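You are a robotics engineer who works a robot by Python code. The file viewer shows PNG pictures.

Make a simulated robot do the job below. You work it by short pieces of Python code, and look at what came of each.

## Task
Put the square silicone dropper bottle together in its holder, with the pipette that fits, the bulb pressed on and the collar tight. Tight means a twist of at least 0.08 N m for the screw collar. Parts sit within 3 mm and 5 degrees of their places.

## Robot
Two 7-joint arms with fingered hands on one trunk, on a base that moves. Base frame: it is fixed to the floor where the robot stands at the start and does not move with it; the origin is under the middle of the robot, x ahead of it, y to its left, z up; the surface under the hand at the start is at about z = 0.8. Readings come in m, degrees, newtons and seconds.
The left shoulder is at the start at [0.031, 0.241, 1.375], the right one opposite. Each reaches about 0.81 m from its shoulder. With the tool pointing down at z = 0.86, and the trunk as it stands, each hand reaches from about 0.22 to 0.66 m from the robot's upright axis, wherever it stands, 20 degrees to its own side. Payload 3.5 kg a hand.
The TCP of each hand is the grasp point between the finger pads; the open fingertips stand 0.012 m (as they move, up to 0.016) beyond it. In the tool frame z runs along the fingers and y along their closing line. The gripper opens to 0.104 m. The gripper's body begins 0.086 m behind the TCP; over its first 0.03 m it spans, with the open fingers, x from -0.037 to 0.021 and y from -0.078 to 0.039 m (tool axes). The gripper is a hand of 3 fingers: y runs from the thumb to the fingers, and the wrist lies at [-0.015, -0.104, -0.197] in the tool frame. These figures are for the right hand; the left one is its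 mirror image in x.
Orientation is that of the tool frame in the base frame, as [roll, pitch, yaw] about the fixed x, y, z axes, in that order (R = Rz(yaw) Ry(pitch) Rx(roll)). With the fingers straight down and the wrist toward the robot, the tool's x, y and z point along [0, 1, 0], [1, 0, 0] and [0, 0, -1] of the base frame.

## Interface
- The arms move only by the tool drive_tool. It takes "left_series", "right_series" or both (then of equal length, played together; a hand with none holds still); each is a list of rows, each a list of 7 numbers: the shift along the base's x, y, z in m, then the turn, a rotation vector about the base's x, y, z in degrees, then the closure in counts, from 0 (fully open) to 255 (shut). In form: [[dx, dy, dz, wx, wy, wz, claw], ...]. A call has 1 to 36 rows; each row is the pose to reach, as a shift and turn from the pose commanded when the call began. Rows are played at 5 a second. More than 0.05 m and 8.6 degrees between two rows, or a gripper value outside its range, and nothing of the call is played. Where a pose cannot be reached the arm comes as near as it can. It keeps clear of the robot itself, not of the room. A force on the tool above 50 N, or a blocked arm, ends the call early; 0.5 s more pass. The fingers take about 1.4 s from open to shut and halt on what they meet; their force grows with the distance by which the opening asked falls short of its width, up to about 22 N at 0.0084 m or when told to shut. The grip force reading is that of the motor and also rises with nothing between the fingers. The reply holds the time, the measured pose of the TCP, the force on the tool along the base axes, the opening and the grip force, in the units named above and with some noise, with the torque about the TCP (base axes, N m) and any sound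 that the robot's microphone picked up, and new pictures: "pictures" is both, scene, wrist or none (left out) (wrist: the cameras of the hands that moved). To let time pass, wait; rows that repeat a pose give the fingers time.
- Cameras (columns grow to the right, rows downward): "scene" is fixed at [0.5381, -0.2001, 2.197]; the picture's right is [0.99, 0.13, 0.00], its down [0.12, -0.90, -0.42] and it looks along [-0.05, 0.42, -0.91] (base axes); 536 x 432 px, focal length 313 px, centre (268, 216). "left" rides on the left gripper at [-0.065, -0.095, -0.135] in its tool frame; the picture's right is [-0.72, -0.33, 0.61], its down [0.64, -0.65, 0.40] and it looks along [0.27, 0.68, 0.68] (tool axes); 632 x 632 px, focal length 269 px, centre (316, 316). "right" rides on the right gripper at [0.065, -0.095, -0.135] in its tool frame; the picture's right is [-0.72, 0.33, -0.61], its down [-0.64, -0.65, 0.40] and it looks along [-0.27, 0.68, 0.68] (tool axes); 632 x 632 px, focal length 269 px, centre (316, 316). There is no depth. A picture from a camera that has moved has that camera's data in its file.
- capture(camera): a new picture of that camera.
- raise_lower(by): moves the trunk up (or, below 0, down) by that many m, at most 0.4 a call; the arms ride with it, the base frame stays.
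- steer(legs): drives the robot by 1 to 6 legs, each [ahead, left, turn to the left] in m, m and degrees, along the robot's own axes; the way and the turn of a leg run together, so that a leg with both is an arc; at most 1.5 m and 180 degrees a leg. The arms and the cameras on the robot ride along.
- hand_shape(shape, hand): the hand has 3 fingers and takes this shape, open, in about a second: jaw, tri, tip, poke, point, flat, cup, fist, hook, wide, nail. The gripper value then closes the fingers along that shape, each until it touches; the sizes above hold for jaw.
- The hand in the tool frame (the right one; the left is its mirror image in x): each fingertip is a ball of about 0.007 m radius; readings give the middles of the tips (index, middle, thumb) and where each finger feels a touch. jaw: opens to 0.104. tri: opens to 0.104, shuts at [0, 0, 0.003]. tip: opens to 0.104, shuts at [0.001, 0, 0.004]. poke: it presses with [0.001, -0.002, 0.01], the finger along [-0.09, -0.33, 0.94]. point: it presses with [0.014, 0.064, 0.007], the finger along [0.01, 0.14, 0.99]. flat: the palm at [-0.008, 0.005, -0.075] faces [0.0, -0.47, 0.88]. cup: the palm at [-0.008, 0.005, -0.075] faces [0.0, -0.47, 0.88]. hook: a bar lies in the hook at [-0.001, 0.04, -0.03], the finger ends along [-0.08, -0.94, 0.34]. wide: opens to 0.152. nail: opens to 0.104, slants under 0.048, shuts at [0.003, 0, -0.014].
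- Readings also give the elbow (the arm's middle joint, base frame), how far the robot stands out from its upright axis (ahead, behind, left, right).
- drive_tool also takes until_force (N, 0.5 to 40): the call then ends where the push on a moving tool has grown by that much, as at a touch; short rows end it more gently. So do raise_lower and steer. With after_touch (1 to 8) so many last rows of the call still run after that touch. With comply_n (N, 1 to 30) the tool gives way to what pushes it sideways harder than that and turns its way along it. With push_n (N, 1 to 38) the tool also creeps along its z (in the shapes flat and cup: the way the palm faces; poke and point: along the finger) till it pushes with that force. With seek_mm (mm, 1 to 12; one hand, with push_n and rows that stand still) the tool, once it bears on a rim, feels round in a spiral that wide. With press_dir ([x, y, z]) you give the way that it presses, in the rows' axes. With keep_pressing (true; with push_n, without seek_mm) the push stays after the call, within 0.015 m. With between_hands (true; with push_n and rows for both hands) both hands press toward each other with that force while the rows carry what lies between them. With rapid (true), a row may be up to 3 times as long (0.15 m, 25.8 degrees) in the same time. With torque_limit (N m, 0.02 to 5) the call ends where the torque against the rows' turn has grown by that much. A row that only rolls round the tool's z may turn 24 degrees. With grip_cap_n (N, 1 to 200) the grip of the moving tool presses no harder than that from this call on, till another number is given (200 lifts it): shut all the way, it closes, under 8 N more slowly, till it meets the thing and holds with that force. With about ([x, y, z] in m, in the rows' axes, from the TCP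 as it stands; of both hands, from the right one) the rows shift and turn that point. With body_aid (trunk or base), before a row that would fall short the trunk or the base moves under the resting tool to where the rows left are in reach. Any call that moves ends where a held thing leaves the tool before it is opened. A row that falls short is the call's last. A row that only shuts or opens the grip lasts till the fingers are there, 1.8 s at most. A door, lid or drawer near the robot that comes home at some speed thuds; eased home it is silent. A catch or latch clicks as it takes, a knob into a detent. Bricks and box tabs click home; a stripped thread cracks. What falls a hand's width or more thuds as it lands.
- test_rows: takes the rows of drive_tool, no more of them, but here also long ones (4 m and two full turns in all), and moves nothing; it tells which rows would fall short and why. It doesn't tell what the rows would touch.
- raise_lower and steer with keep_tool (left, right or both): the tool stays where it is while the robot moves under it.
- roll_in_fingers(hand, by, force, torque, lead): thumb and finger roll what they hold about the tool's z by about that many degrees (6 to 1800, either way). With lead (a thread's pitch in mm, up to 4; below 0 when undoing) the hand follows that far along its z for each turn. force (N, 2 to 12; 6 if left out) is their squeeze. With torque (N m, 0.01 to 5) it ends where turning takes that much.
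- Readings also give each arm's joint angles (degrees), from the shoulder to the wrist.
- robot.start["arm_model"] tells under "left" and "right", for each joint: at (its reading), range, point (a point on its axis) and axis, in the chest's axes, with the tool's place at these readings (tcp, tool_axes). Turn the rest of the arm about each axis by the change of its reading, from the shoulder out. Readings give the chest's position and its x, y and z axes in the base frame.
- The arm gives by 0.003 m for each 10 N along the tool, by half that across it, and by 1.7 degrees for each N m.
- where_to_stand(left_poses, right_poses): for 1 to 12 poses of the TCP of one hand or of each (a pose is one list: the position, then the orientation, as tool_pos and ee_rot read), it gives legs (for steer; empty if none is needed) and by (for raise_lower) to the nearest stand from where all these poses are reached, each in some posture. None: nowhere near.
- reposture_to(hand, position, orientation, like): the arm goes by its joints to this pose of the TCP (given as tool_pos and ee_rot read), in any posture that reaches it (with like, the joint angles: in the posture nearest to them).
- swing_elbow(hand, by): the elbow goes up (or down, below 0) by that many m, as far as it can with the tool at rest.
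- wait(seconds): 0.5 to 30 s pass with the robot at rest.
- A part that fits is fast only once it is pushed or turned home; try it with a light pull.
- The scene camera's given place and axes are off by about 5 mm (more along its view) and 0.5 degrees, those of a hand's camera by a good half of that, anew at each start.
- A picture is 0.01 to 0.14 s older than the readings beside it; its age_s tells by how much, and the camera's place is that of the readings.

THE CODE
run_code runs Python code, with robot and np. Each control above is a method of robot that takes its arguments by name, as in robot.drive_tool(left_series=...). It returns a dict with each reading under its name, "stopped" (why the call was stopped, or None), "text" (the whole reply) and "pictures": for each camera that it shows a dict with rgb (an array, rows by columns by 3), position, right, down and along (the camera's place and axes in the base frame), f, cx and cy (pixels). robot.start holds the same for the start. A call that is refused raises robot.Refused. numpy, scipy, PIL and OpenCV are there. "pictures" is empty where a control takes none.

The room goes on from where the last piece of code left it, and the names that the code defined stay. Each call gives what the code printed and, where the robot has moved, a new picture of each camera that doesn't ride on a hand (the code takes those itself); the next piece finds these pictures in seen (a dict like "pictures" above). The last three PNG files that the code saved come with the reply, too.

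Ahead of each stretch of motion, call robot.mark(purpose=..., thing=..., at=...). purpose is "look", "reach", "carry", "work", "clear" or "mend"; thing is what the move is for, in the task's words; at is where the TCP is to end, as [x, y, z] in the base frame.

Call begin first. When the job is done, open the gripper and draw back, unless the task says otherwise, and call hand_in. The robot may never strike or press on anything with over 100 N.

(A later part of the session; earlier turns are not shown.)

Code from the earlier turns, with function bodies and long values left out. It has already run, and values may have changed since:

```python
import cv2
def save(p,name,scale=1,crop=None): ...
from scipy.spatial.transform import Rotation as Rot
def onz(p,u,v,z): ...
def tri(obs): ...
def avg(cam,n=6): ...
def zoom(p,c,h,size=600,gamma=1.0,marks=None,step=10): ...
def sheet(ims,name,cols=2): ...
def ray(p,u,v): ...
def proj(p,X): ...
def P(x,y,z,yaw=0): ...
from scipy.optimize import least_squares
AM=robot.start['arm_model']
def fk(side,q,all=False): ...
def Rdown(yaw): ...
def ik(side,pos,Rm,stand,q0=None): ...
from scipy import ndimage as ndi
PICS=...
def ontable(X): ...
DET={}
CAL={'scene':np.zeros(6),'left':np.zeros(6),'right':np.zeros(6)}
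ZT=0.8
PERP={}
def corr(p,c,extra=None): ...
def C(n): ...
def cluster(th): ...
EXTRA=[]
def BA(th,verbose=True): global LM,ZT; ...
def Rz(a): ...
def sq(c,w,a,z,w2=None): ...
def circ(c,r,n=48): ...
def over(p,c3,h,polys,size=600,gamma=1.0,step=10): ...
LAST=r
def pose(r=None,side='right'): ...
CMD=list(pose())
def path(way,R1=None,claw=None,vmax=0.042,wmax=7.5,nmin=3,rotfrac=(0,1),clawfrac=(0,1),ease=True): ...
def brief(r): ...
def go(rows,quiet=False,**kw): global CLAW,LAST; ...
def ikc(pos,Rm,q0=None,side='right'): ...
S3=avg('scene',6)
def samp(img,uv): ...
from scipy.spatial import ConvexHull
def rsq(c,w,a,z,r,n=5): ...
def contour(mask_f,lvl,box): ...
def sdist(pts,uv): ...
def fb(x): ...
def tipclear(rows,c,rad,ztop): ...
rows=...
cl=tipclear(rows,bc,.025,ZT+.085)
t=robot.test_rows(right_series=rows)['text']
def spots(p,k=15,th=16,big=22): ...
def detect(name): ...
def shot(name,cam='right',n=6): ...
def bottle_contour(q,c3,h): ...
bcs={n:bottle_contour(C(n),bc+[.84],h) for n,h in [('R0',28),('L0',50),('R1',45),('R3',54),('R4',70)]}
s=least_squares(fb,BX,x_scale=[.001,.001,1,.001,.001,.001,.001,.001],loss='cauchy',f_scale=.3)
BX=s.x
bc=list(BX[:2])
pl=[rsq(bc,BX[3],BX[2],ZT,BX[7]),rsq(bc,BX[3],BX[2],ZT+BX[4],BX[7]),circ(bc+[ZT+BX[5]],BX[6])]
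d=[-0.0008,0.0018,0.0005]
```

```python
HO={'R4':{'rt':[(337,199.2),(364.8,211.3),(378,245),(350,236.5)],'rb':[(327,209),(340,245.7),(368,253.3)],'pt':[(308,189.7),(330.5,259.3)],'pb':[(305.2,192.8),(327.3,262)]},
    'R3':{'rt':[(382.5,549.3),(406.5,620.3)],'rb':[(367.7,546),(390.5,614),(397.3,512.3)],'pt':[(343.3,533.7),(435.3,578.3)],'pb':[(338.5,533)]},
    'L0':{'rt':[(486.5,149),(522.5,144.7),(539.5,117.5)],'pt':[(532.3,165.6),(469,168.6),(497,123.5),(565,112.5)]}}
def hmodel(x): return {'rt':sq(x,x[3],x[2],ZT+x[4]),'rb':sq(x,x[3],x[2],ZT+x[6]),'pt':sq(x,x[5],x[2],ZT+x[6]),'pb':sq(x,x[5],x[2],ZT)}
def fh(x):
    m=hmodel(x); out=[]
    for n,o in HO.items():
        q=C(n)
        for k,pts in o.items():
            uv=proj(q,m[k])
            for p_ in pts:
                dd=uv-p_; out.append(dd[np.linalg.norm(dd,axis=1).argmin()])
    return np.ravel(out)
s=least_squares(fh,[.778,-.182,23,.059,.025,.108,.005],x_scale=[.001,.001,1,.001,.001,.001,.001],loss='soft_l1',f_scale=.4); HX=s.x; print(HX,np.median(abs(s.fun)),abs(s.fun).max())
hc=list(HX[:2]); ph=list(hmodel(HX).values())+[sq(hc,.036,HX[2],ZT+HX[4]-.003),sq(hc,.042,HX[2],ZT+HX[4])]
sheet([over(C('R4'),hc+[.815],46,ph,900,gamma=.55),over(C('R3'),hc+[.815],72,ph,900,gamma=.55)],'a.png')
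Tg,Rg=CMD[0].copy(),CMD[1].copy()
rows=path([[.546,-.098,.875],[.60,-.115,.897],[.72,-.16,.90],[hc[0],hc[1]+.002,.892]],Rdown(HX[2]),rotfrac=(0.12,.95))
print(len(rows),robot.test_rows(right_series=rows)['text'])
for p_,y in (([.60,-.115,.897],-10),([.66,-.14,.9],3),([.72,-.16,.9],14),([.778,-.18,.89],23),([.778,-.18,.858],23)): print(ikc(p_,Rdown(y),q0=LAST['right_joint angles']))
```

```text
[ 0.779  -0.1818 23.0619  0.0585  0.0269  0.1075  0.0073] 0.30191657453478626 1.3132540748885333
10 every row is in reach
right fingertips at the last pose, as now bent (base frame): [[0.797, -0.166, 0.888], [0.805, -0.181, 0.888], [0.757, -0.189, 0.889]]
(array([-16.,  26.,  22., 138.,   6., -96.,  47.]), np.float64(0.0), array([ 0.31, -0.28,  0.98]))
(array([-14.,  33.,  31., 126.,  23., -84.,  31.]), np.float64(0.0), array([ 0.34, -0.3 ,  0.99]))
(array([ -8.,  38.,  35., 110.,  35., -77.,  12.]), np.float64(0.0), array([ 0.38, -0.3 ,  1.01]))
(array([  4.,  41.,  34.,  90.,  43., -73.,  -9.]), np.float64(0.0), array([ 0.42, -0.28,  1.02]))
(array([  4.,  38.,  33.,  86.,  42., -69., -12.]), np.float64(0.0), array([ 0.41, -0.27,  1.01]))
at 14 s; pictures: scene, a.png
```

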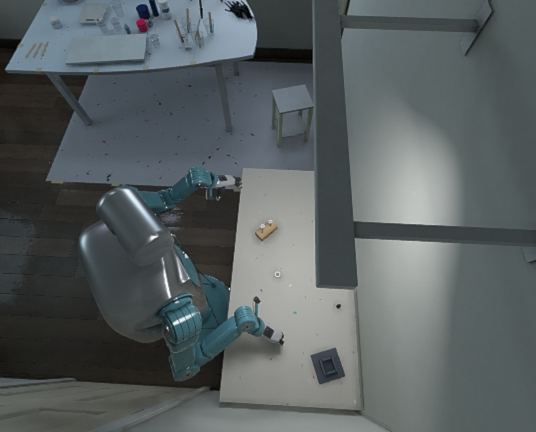

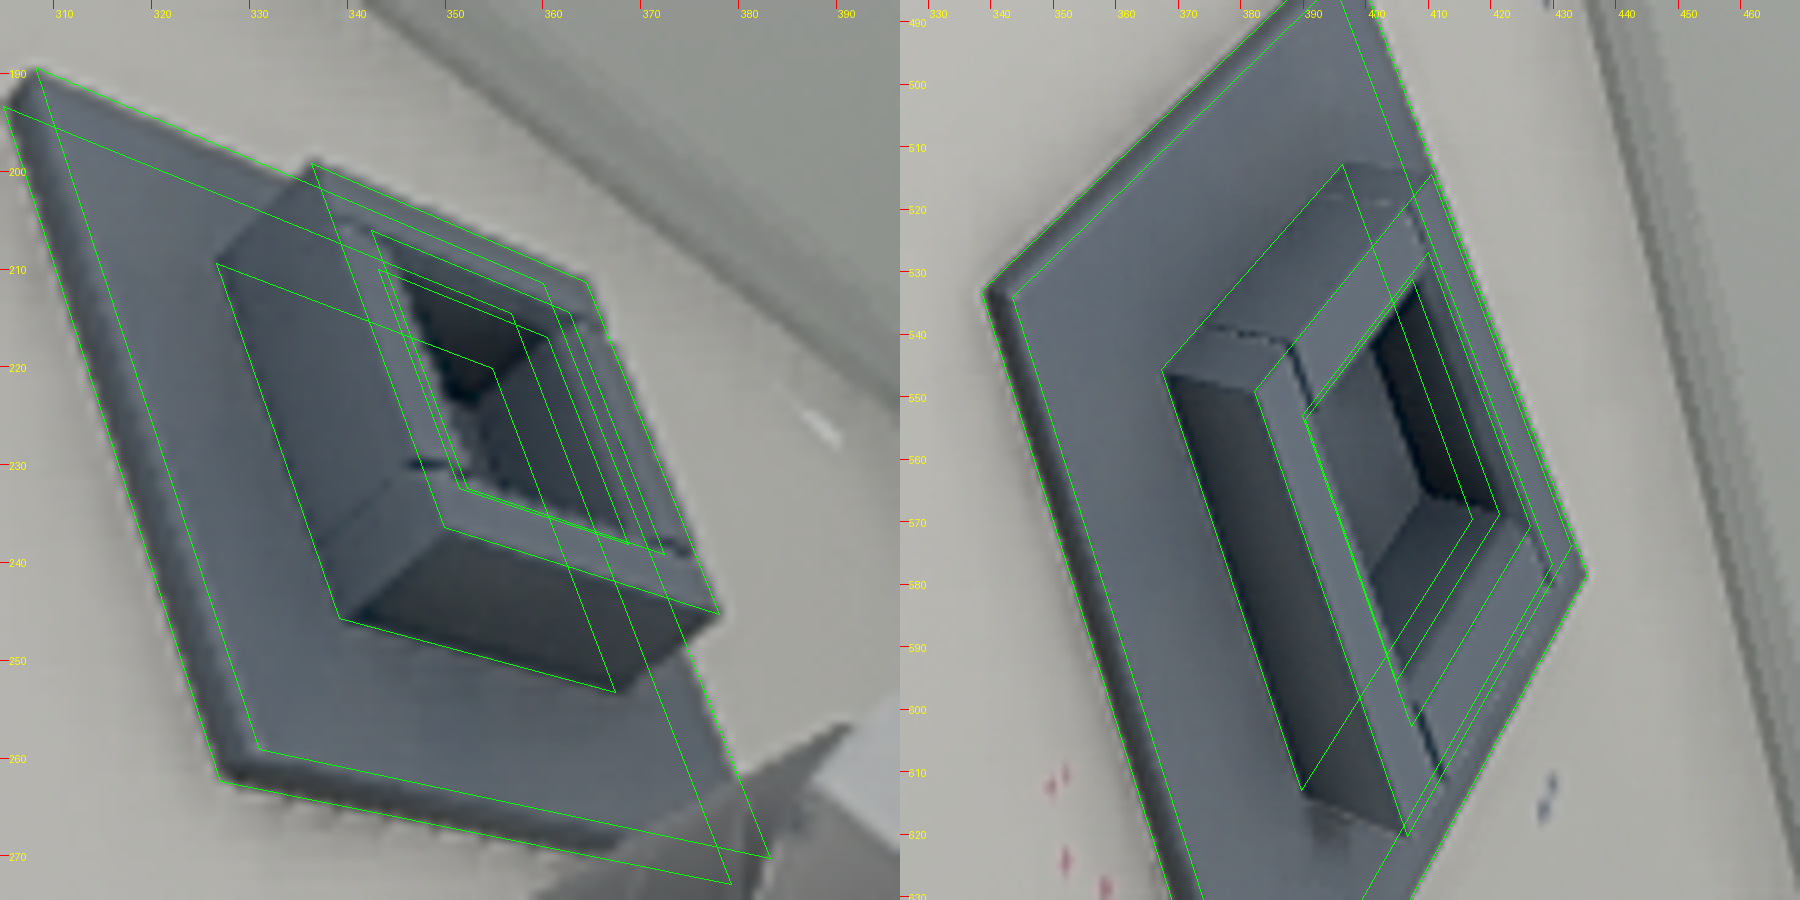

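```python
def elbow_axis(q,side='right'):
    m=AM[side]; R_=np.eye(3)
    for i in range(3):
        a=np.array(m['axis'][i]); R_=R_@Rot.from_rotvec(a/np.linalg.norm(a)*np.radians(q[i]-m['at'][i])).as_matrix()
    Rc=np.array(LAST['chest axes']).T; c=np.array(LAST['chest position'])
    return Rc@fk(side,q,True)[2][3]+c,Rc@R_@np.array(m['axis'][3])
q3=[-10.3,32.1,30.0,130.9,56.7,-87.8,-18.3]; e,ax=elbow_axis(q3); print(e,ax)
SC=corr(S3,'scene')
for t in (0,.02,.04,.05,.06,.07,.08): print(t,proj(SC,e+t*ax),np.linalg.norm(e+t*ax-SC['position'])*13.5/313)
print(LAST['chest position'],elbow_axis(LAST['right_joint angles']),LAST['right_elbow'])
def wallgap(q,t=.055,r=.05):
    e,ax=elbow_axis(q); n=np.array([-np.sin(np.radians(4.7)),np.cos(np.radians(4.7)),0])
    return round((e-[0.385,-0.381,0])@n-t*abs(ax@n)-r*np.sqrt(1-(ax@n)**2),3)
print('gap at R3',wallgap(q3),'now',wallgap(LAST['right_joint angles']))
for p_,y in (([.60,-.115,.897],-10),([.66,-.14,.9],3),([.72,-.16,.9],14),([.62,-.09,.897],-21),([.70,-.11,.9],-12),([.76,-.15,.9],5),([.778,-.18,.89],23),([.778,-.18,.858],23),([.778,-.18,.98],0),([.778,-.18,.9],0),([.778,-.18,.9],-15)):
    k=ikc(p_,Rdown(y),q0=LAST['right_joint angles']); print(p_,y,k,wallgap(k[0]))
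```

```text
[ 0.3497 -0.2907  0.9891] [ 0.2052 -0.7868  0.5822]
0 [209.2251 382.5122] 0.053058857138255366
0.02 [208.8634 388.1441] 0.05259027118941835
0.04 [208.4897 393.9649] 0.05213174973514358
0.05 [208.298  396.9491] 0.05190634677161643
0.06 [208.1031 399.9843] 0.051683560643893546
0.07 [207.9049 403.0717] 0.051463425336979125
0.08 [207.7032 406.2128] 0.05124597501196268
[0.103, 0.0415, 1.236] (array([ 0.2393, -0.2447,  0.9558]), array([ 0.55  , -0.7932,  0.2615])) [0.2395, -0.2454, 0.9577]
gap at R3 0.019 now 0.074
[0.6, -0.115, 0.897] -10 (array([-16.,  26.,  22., 138.,   6., -96.,  47.]), np.float64(0.0), array([ 0.31, -0.28,  0.98])) 0.027
[0.66, -0.14, 0.9] 3 (array([-14.,  33.,  31., 126.,  23., -84.,  31.]), np.float64(0.0), array([ 0.34, -0.3 ,  0.99])) 0.007
[0.72, -0.16, 0.9] 14 (array([ -8.,  38.,  35., 110.,  35., -77.,  12.]), np.float64(0.0), array([ 0.38, -0.3 ,  1.01])) 0.005
[0.62, -0.09, 0.897] -21 (array([   1.,   10.,   20.,  132.,  -14., -103.,   38.]), np.float64(0.0), array([ 0.31, -0.18,  0.94])) 0.141
[0.7, -0.11, 0.9] -12 (array([  3.,  28.,  22., 118.,   6., -94.,  39.]), np.float64(0.0), array([ 0.38, -0.24,  0.97])) 0.072
[0.76, -0.15, 0.9] 5 (array([  3.,  38.,  28., 102.,  26., -79.,  19.]), np.float64(0.0), array([ 0.41, -0.27,  1.  ])) 0.034
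[0.778, -0.18, 0.89] 23 (array([  4.,  41.,  34.,  90.,  43., -73.,  -9.]), np.float64(0.0), array([ 0.42, -0.28,  1.02])) 0.025
[0.778, -0.18, 0.858] 23 (array([  4.,  38.,  33.,  86.,  42., -69., -12.]), np.float64(0.0), array([ 0.41, -0.27,  1.01])) 0.035
[0.778, -0.18, 0.98] 0 (array([ 20.,  34.,  38., 102.,  17., -96.,   6.]), np.float64(0.0), array([ 0.45, -0.22,  1.01])) 0.088
[0.778, -0.18, 0.9] 0 (array([  5.,  39.,  31.,  97.,  24., -78.,  18.]), np.float64(0.0), array([ 0.42, -0.27,  1.01])) 0.034
[0.778, -0.18, 0.9] -15 (array([ 11.,  33.,  30.,  98.,   9., -85.,  29.]), np.float64(0.0), array([ 0.42, -0.23,  0.99])) 0.072
at 14 s; pictures: none, as the robot has not moved
```

```python
def wallgap(q,t=.043,r=.052):
    e,ax=elbow_axis(q); n=np.array([-np.sin(np.radians(4.7)),np.cos(np.radians(4.7)),0])
    return round((e-[0.385,-0.381,0])@n-t*abs(ax@n)-r*np.sqrt(1-(ax@n)**2),3)
Bt=Rg.T@(np.array([bc[0]-.0005,bc[1],ZT])-Tg); print('bottle foot in tool',Bt)
Rh=Rdown(HX[2]); Th=np.array([hc[0],hc[1],ZT+.036])-Rh@Bt; print(Th)
robot.mark(purpose='carry',thing='square silicone dropper bottle into its holder',at=[Th[0],Th[1],0.859])
rows=path([[.547,-.096,.874],[.61,-.092,.895],[.70,-.108,.899],[.76,-.15,.897],Th],Rh,rotfrac=(0.42,.98),vmax=.04)
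t=robot.test_rows(right_series=rows)['text']; print(len(rows),t)
if 'every row' in t:
    r=go(rows); print('wall gap',wallgap(r['right_joint angles'])); p=shot('R6'); save(p,'r.png',1.6)
    sheet([over(C('R6'),hc+[.83],110,ph,1000,gamma=.6)],'a.png',1)
```

```text
bottle foot in tool [-0.0021 -0.      0.052 ]
[ 0.7782 -0.1799  0.8895]
14 every row is in reach
right fingertips at the last pose, as now bent (base frame): [[0.797, -0.166, 0.885], [0.804, -0.181, 0.885], [0.757, -0.189, 0.886]]
clock: 17.8
right_tool_pos: [0.7806, -0.1783, 0.8887]
right_ee_rot: [-180.0, 0.3, 113.1]
right_force: [1.3, -0.1, -0.9]
right_ft_torque: [0.02, -0.02, 0.0]
right_gripper_width: 0.0308
right_finger_force: 13.9
right_shape: jaw
right_fingertips: [[0.0053, 0.0217, 0.004], [-0.0107, 0.0228, 0.0039], [0.0003, -0.0237, 0.003]]
right_touch: [[0.0058, 0.0172, 0.004], [-0.0108, 0.0175, 0.003], [-0.0002, -0.0194, 0.004]]
right_joint angles: [1.9, 43.5, 32.0, 89.6, 44.8, -70.6, -7.2]
right_elbow: [0.4205, -0.2904, 1.0231]
right joints allow a turn about the tool's z of: [150.0, -70.0]
stopped None | meas-cmd mm [ 2.4  1.6 -0.8]
wall gap 0.021
at 18 s; pictures: scene, r.png, a.png
```

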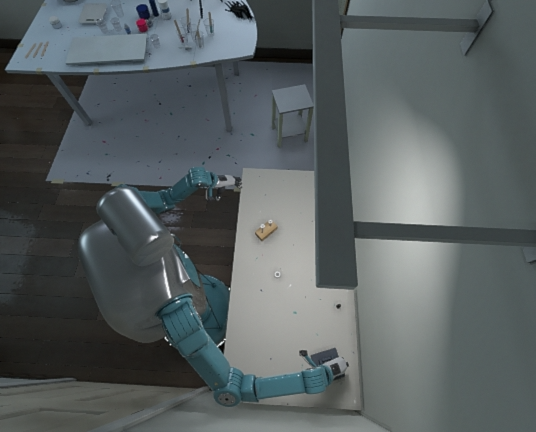

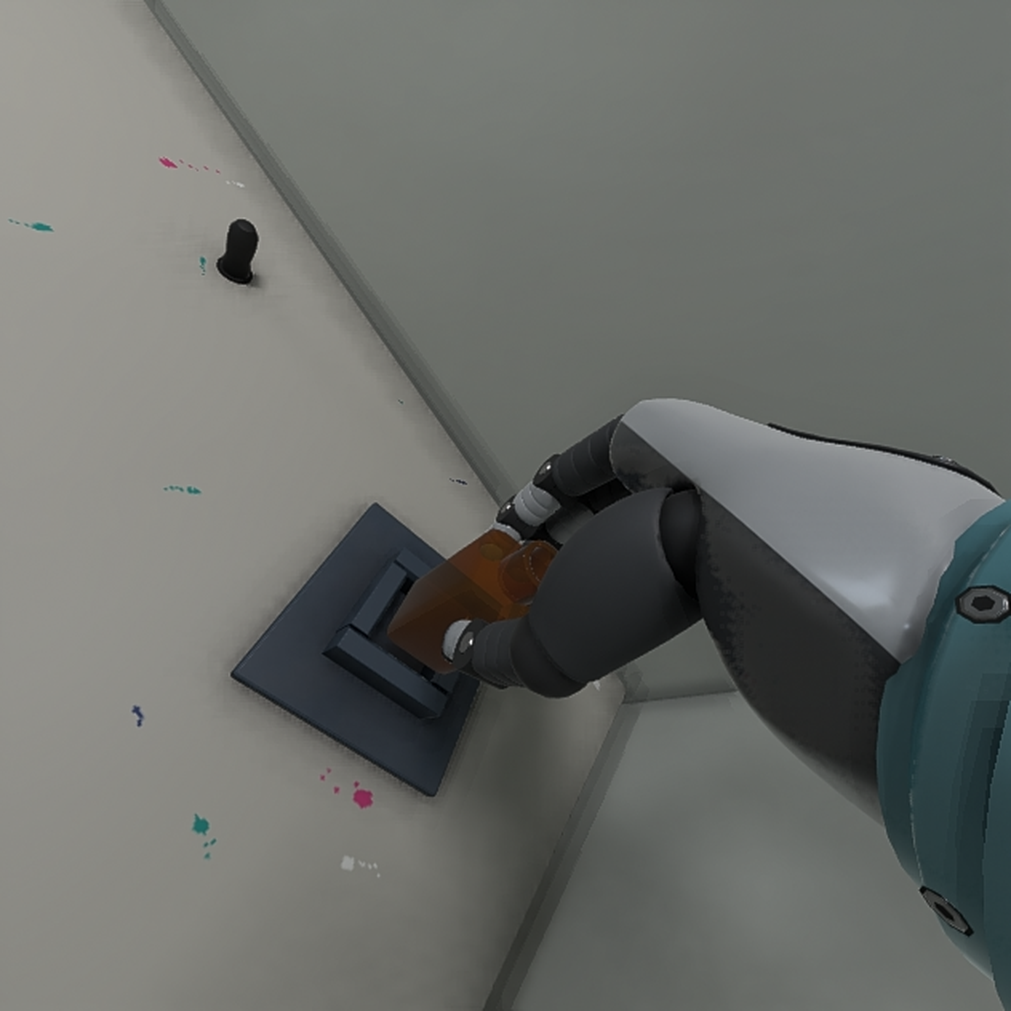

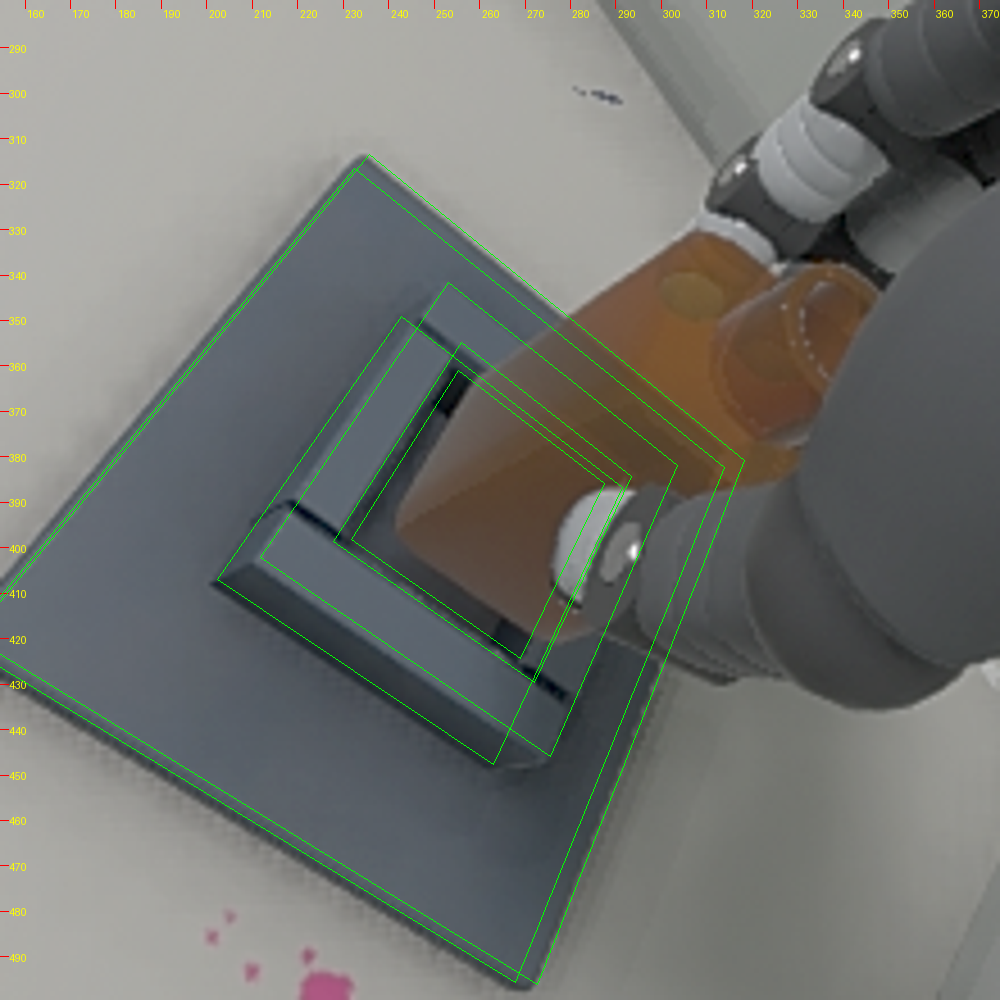

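```python
BA(0.004,False);BA(0.002)
# nominal mount from the start picture
T0,A0=pose(robot.start); 
def campose(p):
    M=np.stack([p['right'],p['down'],p['along']],1); U,_,V=np.linalg.svd(M); return np.array(p['position']),U@V
MT=np.array([[-0.7184,0.3261,-0.6145],[-0.641,-0.6535,0.4026],[-0.2703,0.6832,0.6785]]).T
U,_,V=np.linalg.svd(MT); MT=U@V; MP=np.array([0.065,-0.095,-0.135])
def toolfrom(p):
    c,M=campose(p); A=M@MT.T; return c-A@MP,A
for n in ['R0','R1','R2','R3','R4','R5','R6']:
    T,A=toolfrom(PICS[n][1]); print(n,T,Rot.from_matrix(A).as_euler('xyz',degrees=True).round(2))
for i in range(5):
    p=robot.capture(camera='right')['pictures']['right']; T,A=toolfrom(p); print(T,Rot.from_matrix(A).as_euler('xyz',degrees=True).round(2))
S4=avg('scene',6); SC=corr(S4,'scene')
wl=[np.array([[.385+t*np.cos(np.radians(4.7)),-.381+t*np.sin(np.radians(4.7)),z] for t in(-.1,.2)]) for z in (.8,1.03)]
e,ax=elbow_axis(LAST['right_joint angles']); u1=np.cross(ax,[1,0,0]);u1/=np.linalg.norm(u1);u2=np.cross(ax,u1); tt=np.linspace(0,6.28,30)
cap=e+.043*ax+.052*(np.outer(np.cos(tt),u1)+np.outer(np.sin(tt),u2))
sheet([over(SC,e,40,wl+[cap],900,gamma=.7),over(C('R6'),[.82,-.33,.8],130,[np.array([[.385+t*np.cos(np.radians(4.7)),-.381+t*np.sin(np.radians(4.7)),.8] for t in(.25,.54)])],900,gamma=.8,step=20)],'a.png')
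```

```text
scene [-0.17  0.37 -4.69] [ 0.15  0.02 -0.03] sd [5.12 4.27 1.92] [0.16 0.19 0.11]
left [-1.59 -3.38  3.46] [ 0.08  0.02 -0.04] sd [1.08 0.78 1.13] [0.05 0.06 0.05]
right [0.17 1.26 1.21] [ 0.21 -0.07 -0.06] sd [1.   0.69 1.09] [0.03 0.04 0.04]
ZT 0.8015036446381805 0.0016000658409037177 52
S0 17 0.06 [-0.   -0.   -0.01] [ 0.    -0.001 -0.001]
S2 15 0.07 [ 0.  0. -0.] [0.    0.001 0.001]
L0 32 0.06 [ 0.07  0.28 -0.02] [-0.03   0.013 -0.008]
L1 17 0.09 [ 0.15 -0.15  0.12] [0.027 0.02  0.038]
L2 14 0.08 [-0.24 -0.18 -0.05] [ 0.004 -0.032 -0.031]
R0 23 0.05 [-0.26  0.15 -0.35] [-0.03  -0.033  0.005]
R1 33 0.08 [ 0.41  0.2  -0.13] [-0.019  0.034 -0.04 ]
R2 26 0.06 [-0.49  0.33 -0.19] [-0.014 -0.029  0.036]
R3 24 0.06 [-0.19 -0.11  0.54] [0.025 0.003 0.012]
R4 10 0.05 [ 0.05 -0.35  0.04] [ 0.036 -0.002 -0.013]
R5 11 0.07 [0.14 0.08 0.45] [-0.034  0.03  -0.016]
R6 13 0.07 [ 0.35 -0.28 -0.34] [ 0.039 -0.003  0.015]
R0 [ 0.3948 -0.1162  1.1169] [179.93  -0.09  90.1 ]
R1 [0.4508 0.1832 1.1173] [-179.98   -0.02  130.29]
R2 [0.4518 0.1815 0.98  ] [179.88  -0.04 130.25]
R3 [ 0.5788 -0.0407  0.925 ] [-179.97    0.08  154.05]
R4 [ 0.5433 -0.0993  0.8526] [-179.92   -0.03   69.13]
R5 [ 0.5435 -0.0974  0.8546] [-179.99   -0.01   69.18]
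R6 [ 0.7793 -0.179   0.8886] [179.96   0.24 113.17]
[ 0.7793 -0.179   0.8886] [179.96   0.24 113.17]
[ 0.7793 -0.179   0.8886] [179.96   0.24 113.17]
[ 0.7793 -0.179   0.8886] [179.96   0.24 113.17]
[ 0.7793 -0.179   0.8886] [179.96   0.24 113.17]
[ 0.7793 -0.179   0.8886] [179.96   0.24 113.17]
at 18 s; pictures: a.png
```

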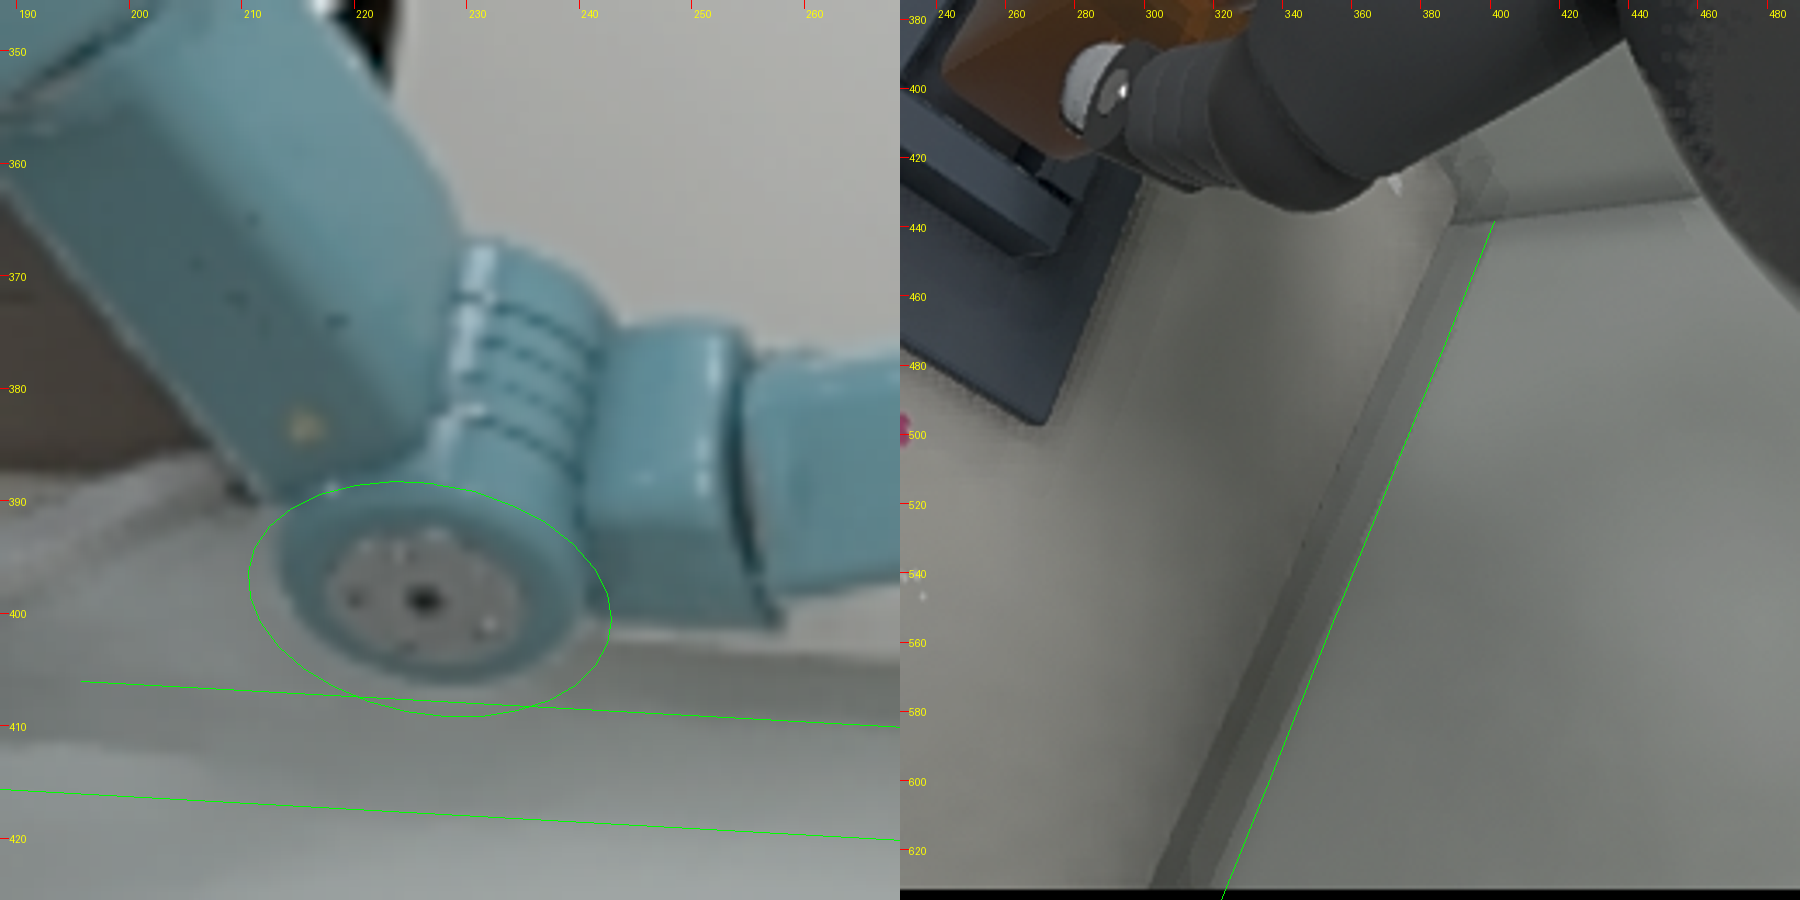

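```python
PSD=np.array([.0006]*3+[.0012]*3)
from scipy.sparse import lil_matrix
def BA(th,verbose=True):
    global ZT,LM,EX
    cl=cluster(th); names=list(PICS); cams=['scene','left','right']
    ex0=[tri([(C(n),*uv) for n,uv in e.items()])[0] for e in EXTRA]
    x0=np.r_[np.concatenate([CAL[c] for c in cams]),ZT,np.concatenate([PERP.get(n,np.zeros(6)) for n in names]),np.concatenate([c['X'] for c in cl]),np.ravel(ex0)]
    o1=19+6*len(names); o2=o1+2*len(cl)
    idx={n:[i for i,c in enumerate(cl) if n in c['o']] for n in names}
    uv={n:np.array([cl[i]['o'][n][:2] for i in idx[n]]).reshape(-1,2) for n in names}
    base={n:campose(PICS[n][1]) for n in names}
    def res(x):
        X=np.c_[x[o1:o2].reshape(-1,2),np.full(len(cl),x[18])]; E=x[o2:].reshape(-1,3); out={}
        cs=np.array([x[6*cams.index(PICS[n][0]):][:6]+x[19+6*j:25+6*j] for j,n in enumerate(names)]); RR=Rot.from_rotvec(cs[:,3:]).as_matrix()
        for j,n in enumerate(names):
            c0,M=base[n]; p=PICS[n][1]; ei=[i for i,e in enumerate(EXTRA) if n in e]
            Y=(np.r_[X[idx[n]],E[ei]]-c0-M@cs[j,:3])@(M@RR[j])
            o=np.r_[uv[n],np.array([EXTRA[i][n] for i in ei]).reshape(-1,2)]
            out[n]=(Y[:,:2]/Y[:,2:]*p['f']+[p['cx']-.5,p['cy']-.5]-o).ravel()
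        return out
    def f(x):
        r=np.concatenate(list(res(x).values()))/0.2
        r=np.sign(r)*np.sqrt(2*np.log1p(r*r/2))
        pr=[x[0:3]/0.006,x[3:6]/0.009,x[6:9]/0.0025,x[9:12]/0.005,x[12:15]/0.0025,x[15:18]/0.005,[(x[18]-0.8)/ZSD]]
        pp=x[19:o1].reshape(-1,6)/PSD
        return np.r_[r,np.concatenate(pr),pp.ravel()]
    s=least_squares(f,x0,x_scale=0.001,max_nfev=30); x=s.x
    for k,c in enumerate(cams): CAL[c]=x[6*k:6*k+6]
    ZT=x[18]
    for j,n in enumerate(names): PERP[n]=x[19+6*j:25+6*j]
    LM=x[o1:o2].reshape(-1,2); EX=x[o2:].reshape(-1,3)
    if verbose:
        sd=np.sqrt(np.diag(np.linalg.inv(s.jac.T@s.jac)))
        for k,c in enumerate(cams): print(c,(CAL[c][:3]*1000).round(2),np.degrees(CAL[c][3:]).round(2),'sd',(sd[6*k:6*k+3]*1000).round(2),np.degrees(sd[6*k+3:6*k+6]).round(2))
        print('ZT',ZT,sd[18],len(cl))
        for n,r_ in list(res(x).items())[-5:]: print(n,len(r_)//2,np.median(abs(r_)).round(2) if len(r_) else None,(PERP[n][:3]*1000).round(2),np.degrees(PERP[n][3:]).round(3))
ZSD=0.002
BA(0.002)
def truetool(n):
    # tool pose of picture n after the adjustment
    return toolfrom(corr(PICS[n][1],np.zeros(6),PERP.get(n)))
HO['R6']={'rt':[(211.3,402),(276,446),(253,341.8)],'rb':[(201.5,407),(263,448)],'pt':[(235.3,313.3),(272.5,496)]}
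s=least_squares(fh,HX,x_scale=[.001,.001,1,.001,.001,.001,.001],loss='soft_l1',f_scale=.4); HX=s.x; print('holder',HX,np.median(abs(s.fun)),abs(s.fun).max())
hc=list(HX[:2]); ph=list(hmodel(HX).values())+[sq(hc,.036,HX[2],ZT+HX[4]-.003)]
s=least_squares(fb,BX,x_scale=[.001,.001,1,.001,.001,.001,.001,.001],loss='cauchy',f_scale=.3); BX=s.x; print('bottle',BX)
def redcontour(q,box,lvl=14):
    a=q['rgb'].astype(np.float32); return contour(a[...,0]-a[...,2],lvl,box)
def bmodel(x):
    Rm=Rot.from_euler('xyz',[x[4],x[5],0],degrees=True).as_matrix(); o=np.array([x[0],x[1],x[2]])
    f=lambda P:(P-[0,0,.05])@Rm.T+[0,0,.05]+o
    return [f(rsq([0,0],BX[3],x[3],0,BX[7])),f(rsq([0,0],BX[3],x[3],BX[4],BX[7])),f(circ([0,0,BX[5]],BX[6]))]
sheet([zoom(C('R5'),(295,372),60,900,gamma=.6),zoom(C('R6'),(295,372),60,900,gamma=.6)],'a.png')
for n in ('R4','R5','R6'): T,A=truetool(n); print(n,T,Rot.from_matrix(A).as_euler('xyz',degrees=True).round(2))
```

```text
scene [-0.36  0.71 -4.2 ] [ 0.17  0.02 -0.04] sd [5.02 4.05 1.99] [0.16 0.19 0.13]
left [-1.19 -2.99  3.49] [ 0.06 -0.02 -0.03] sd [1.06 0.84 1.04] [0.07 0.07 0.07]
right [-0.43  1.5   1.34] [ 0.24 -0.05 -0.08] sd [0.9  0.69 0.96] [0.06 0.05 0.06]
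ZT 0.8010486311927644 0.0013380107820388804 52
R2 26 0.06 [-0.63  0.55 -0.2 ] [ 0.006 -0.02   0.061]
R3 24 0.05 [-0.22 -0.28  0.74] [0.021 0.004 0.016]
R4 10 0.03 [ 0.15 -0.29  0.24] [ 0.056 -0.006 -0.043]
R5 11 0.06 [0.22 0.08 0.63] [-0.028  0.029 -0.044]
R6 13 0.05 [ 0.36 -0.4  -0.36] [ 0.042 -0.015  0.012]
holder [ 0.7793 -0.1811 23.1046  0.0587  0.0266  0.1078  0.007 ] 0.33985130851004897 1.2946299029759984
bottle [  0.5423  -0.0986 -21.037    0.0345   0.0658   0.0845   0.0097   0.0033]
R4 [ 0.5439 -0.0994  0.8527] [-179.94   -0.02   69.19]
R5 [ 0.5437 -0.098   0.8543] [-179.97    0.05   69.19]
R6 [ 0.7794 -0.1787  0.8893] [179.94   0.21 113.19]
at 18 s; pictures: a.png
```

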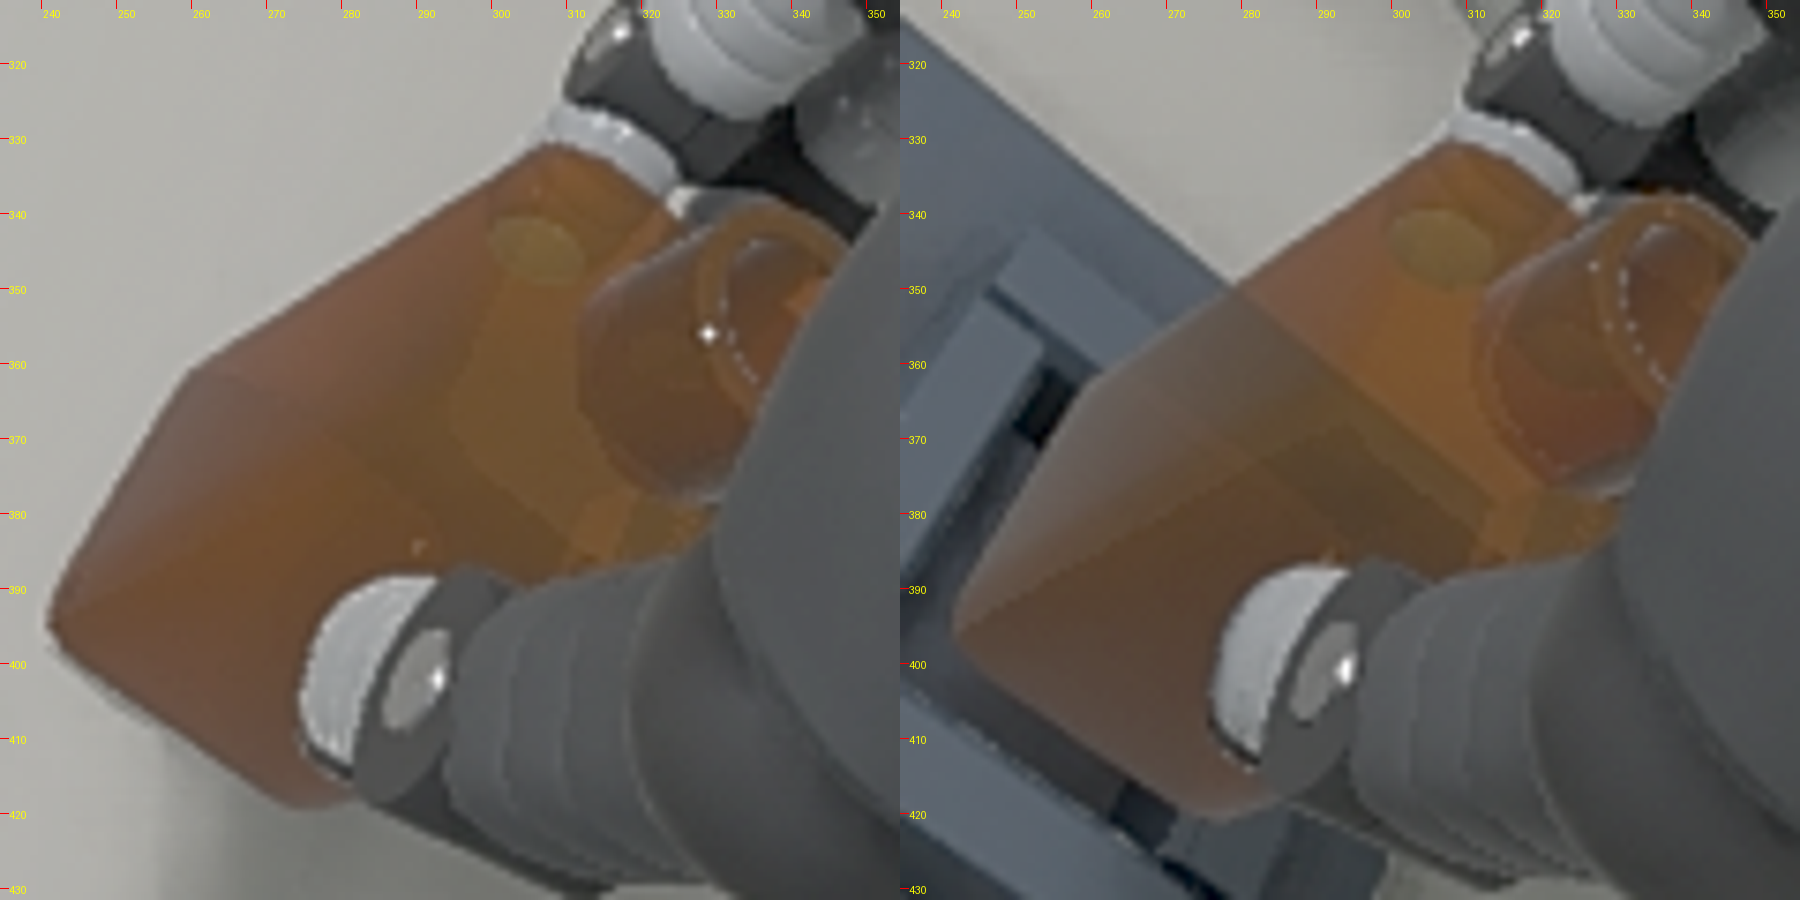

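```python
T5,A5=truetool('R5');T6,A6=truetool('R6')
zf=ZT+(T6[2]-T5[2])
def edgefit(q,model,x0,free,sel,chan,prior,iters=4,L=3):
    x=np.array(x0,float); img=ndi.gaussian_filter(chan,0.6)
    for it in range(iters):
        uv=proj(q,model(x)); h=ConvexHull(uv); v=uv[h.vertices]; pts=[]
        for a,b in zip(v,np.roll(v,-1,0)):
            l=np.linalg.norm(b-a); nrm=np.array([(b-a)[1],-(b-a)[0]])/l
            for t in np.arange(.5,l,1.0):
                p_=a+(b-a)*t/l
                if not sel(p_): continue
                ss=np.linspace(-L,L,8*L+1); pr=samp(img,p_+ss[:,None]*nrm); g=abs(np.gradient(pr)); k=g.argmax()
                if 0<k<len(ss)-1:
                    w=np.clip(g-.6*g[k],0,None)*(abs(ss-ss[k])<1.2); pts.append(p_+(w@ss/w.sum())*nrm)
        pts=np.array(pts)
        def f(y):
            z=x.copy(); z[free]=y; return np.r_[sdist(pts,proj(q,model(z)))/.3,(y-np.array(x0)[free])/np.array(prior)]
        s=least_squares(f,x[free],x_scale=np.array(prior)/3,loss='soft_l1'); x[free]=s.x
    return x,np.median(abs(s.fun[:len(pts)]))*.3,pts
q=C('R6'); a=q['rgb'].astype(float)
sel=lambda p_:(p_[0]<281 and p_[1]>345 and not(p_[0]>275 and 385<p_[1]<416)) or (p_[0]<316 and p_[1]<345)
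xb,e_,pts=edgefit(q,lambda x:np.vstack(bmodel(x)[:2]),[T6[0]+.0005,T6[1]-.002,zf,23.1,0,0],[0,1,3,4,5],sel,a[...,0]-a[...,2],[.003,.003,2,1,1])
foot=bmodel(xb)[0].mean(0); print(xb,e_,'foot',foot,'pocket',hc,HX[2],'delta mm',(np.array(hc)-foot[:2])*1000)
sheet([over(q,foot,65,bmodel(xb)+ph[:1],1000,gamma=.6)],'a.png',1)
```

```text
[ 0.7778 -0.1807  0.836  23.5951 -1.4929 -1.1801] 0.15836084928906757 foot [ 0.7789 -0.182   0.8361] pocket [np.float64(0.7793183018903005), np.float64(-0.181120266074027)] 23.104599532127583 delta mm [0.4577 0.8585]
at 18 s; pictures: a.png
```

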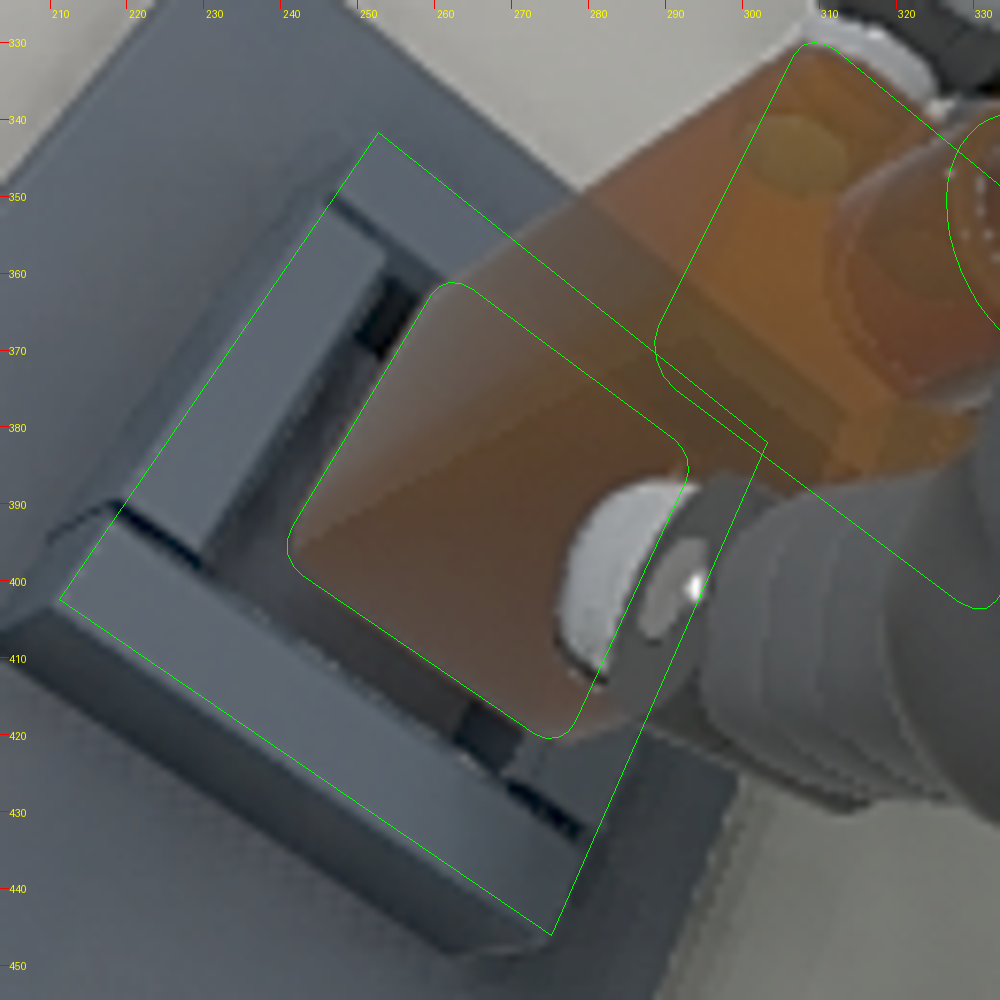

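```python
rows=[[.0005,.0007,-z,0,0,0,255] for z in (.004,.008,.012,.016,.020,.024,.027,.030,.032)]
r=go(rows,until_force=5); print('wall gap',wallgap(r['right_joint angles']))
p=shot('R7'); sheet([over(C('R7'),hc+[.835],75,ph[:1],1000,gamma=.6)],'a.png',1)
```

```text
clock: 20.4
right_tool_pos: [0.7797, -0.1782, 0.8614]
right_ee_rot: [-179.7, 0.1, 113.1]
right_force: [0.3, -1.0, 2.5]
right_ft_torque: [0.0, -0.05, -0.03]
right_gripper_width: 0.0307
right_finger_force: 14.2
right_shape: jaw
right_fingertips: [[0.0059, 0.0209, 0.0042], [-0.0107, 0.0228, 0.0039], [0.0003, -0.0237, 0.003]]
right_touch: [[0.006, 0.0166, 0.0045], [-0.0107, 0.017, 0.0046], [-0.0005, -0.0187, 0.0032]]
right_joint angles: [2.1, 41.9, 30.3, 86.5, 44.0, -67.1, -8.8]
right_elbow: [0.4181, -0.2856, 1.016]
right joints allow a turn about the tool's z of: [140.0, -70.0]
stopped in row 9 (right hand): the force on the tool changed by as much as was asked; the commanded pose now lies on the row's line, as far along as the tool got
stopped stopped in row 9 (right hand): the force on the tool changed by as much as was asked; the commanded pose now lies on the row's line, as far along as the tool got | meas-cmd mm [0. 0. 0.]
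wall gap 0.027
at 20 s; pictures: scene, a.png
```

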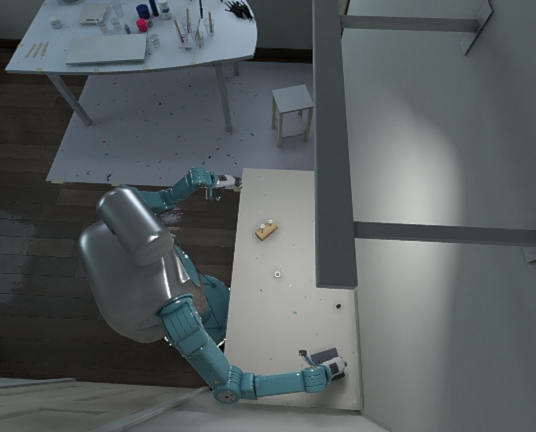

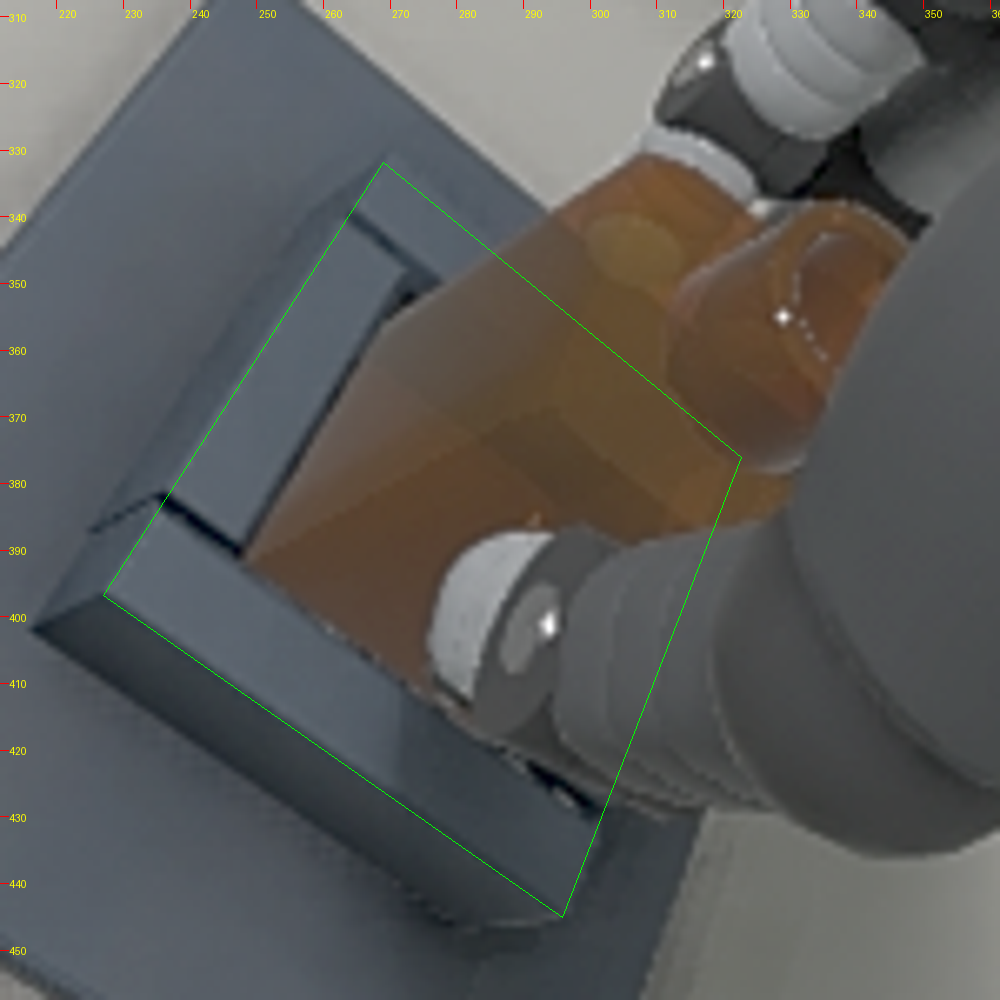

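```python
robot.mark(purpose='clear',thing='square silicone dropper bottle',at=[0.772,-0.158,0.925])
CLAW=115
rows=[[0,0,0,0,0,0,115]]+path([[.7785,-.175,.89],[.772,-.158,.925]],vmax=.03)
t=robot.test_rows(right_series=rows)['text']; print(len(rows),t)
if 'every row' in t:
    r=go(rows); print('wall gap',wallgap(r['right_joint angles'])); p=shot('R8'); save(p,'r.png',1.6)
for y in (90,100,110):
    print(y,ikc([.472,.381,.897],Rdown(y)),ikc([.472,.381,.95],Rdown(y)))
```

```text
4 every row is in reach
right fingertips at the last pose, as now bent (base frame): [[0.788, -0.145, 0.92], [0.796, -0.16, 0.92], [0.749, -0.168, 0.921]]
clock: 23.2
right_tool_pos: [0.7715, -0.1578, 0.9253]
right_ee_rot: [-179.5, 0.1, 113.1]
right_force: [-0.7, 0.1, -1.0]
right_ft_torque: [0.0, -0.02, 0.03]
right_gripper_width: 0.0564
right_finger_force: 0.0
right_shape: jaw
right_fingertips: [[0.0057, 0.0349, 0.004], [-0.0108, 0.0355, 0.0039], [0.0009, -0.0374, 0.0035]]
right_joint angles: [3.4, 45.4, 31.1, 96.0, 44.2, -77.0, -1.1]
right_elbow: [0.4304, -0.2948, 1.0309]
right joints allow a turn about the tool's z of: [160.0, -90.0]
stopped None | meas-cmd mm [-0.5  0.2  0.3]
wall gap 0.019
90 (array([ 47.,   3., -40.,  81.,  34., -74.,  -8.]), np.float64(0.01), array([0.44, 0.01, 1.02])) (array([ 54.,   5., -43.,  85.,  39., -79.,  -2.]), np.float64(0.01), array([0.46, 0.02, 1.05]))
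100 (array([ 51.,   5., -43.,  77.,  45., -72., -17.]), np.float64(0.01), array([0.45, 0.01, 1.03])) (array([ 53.,   2., -37.,  81.,  42., -82., -17.]), np.float64(0.0), array([0.45, 0.03, 1.04]))
110 (array([ 56.,   7., -49.,  71.,  57., -70., -28.]), np.float64(0.01), array([0.47, 0.02, 1.05])) (array([ 56.,   3., -38.,  76.,  51., -81., -28.]), np.float64(0.0), array([0.46, 0.03, 1.06]))
at 23 s; pictures: scene, r.png
```

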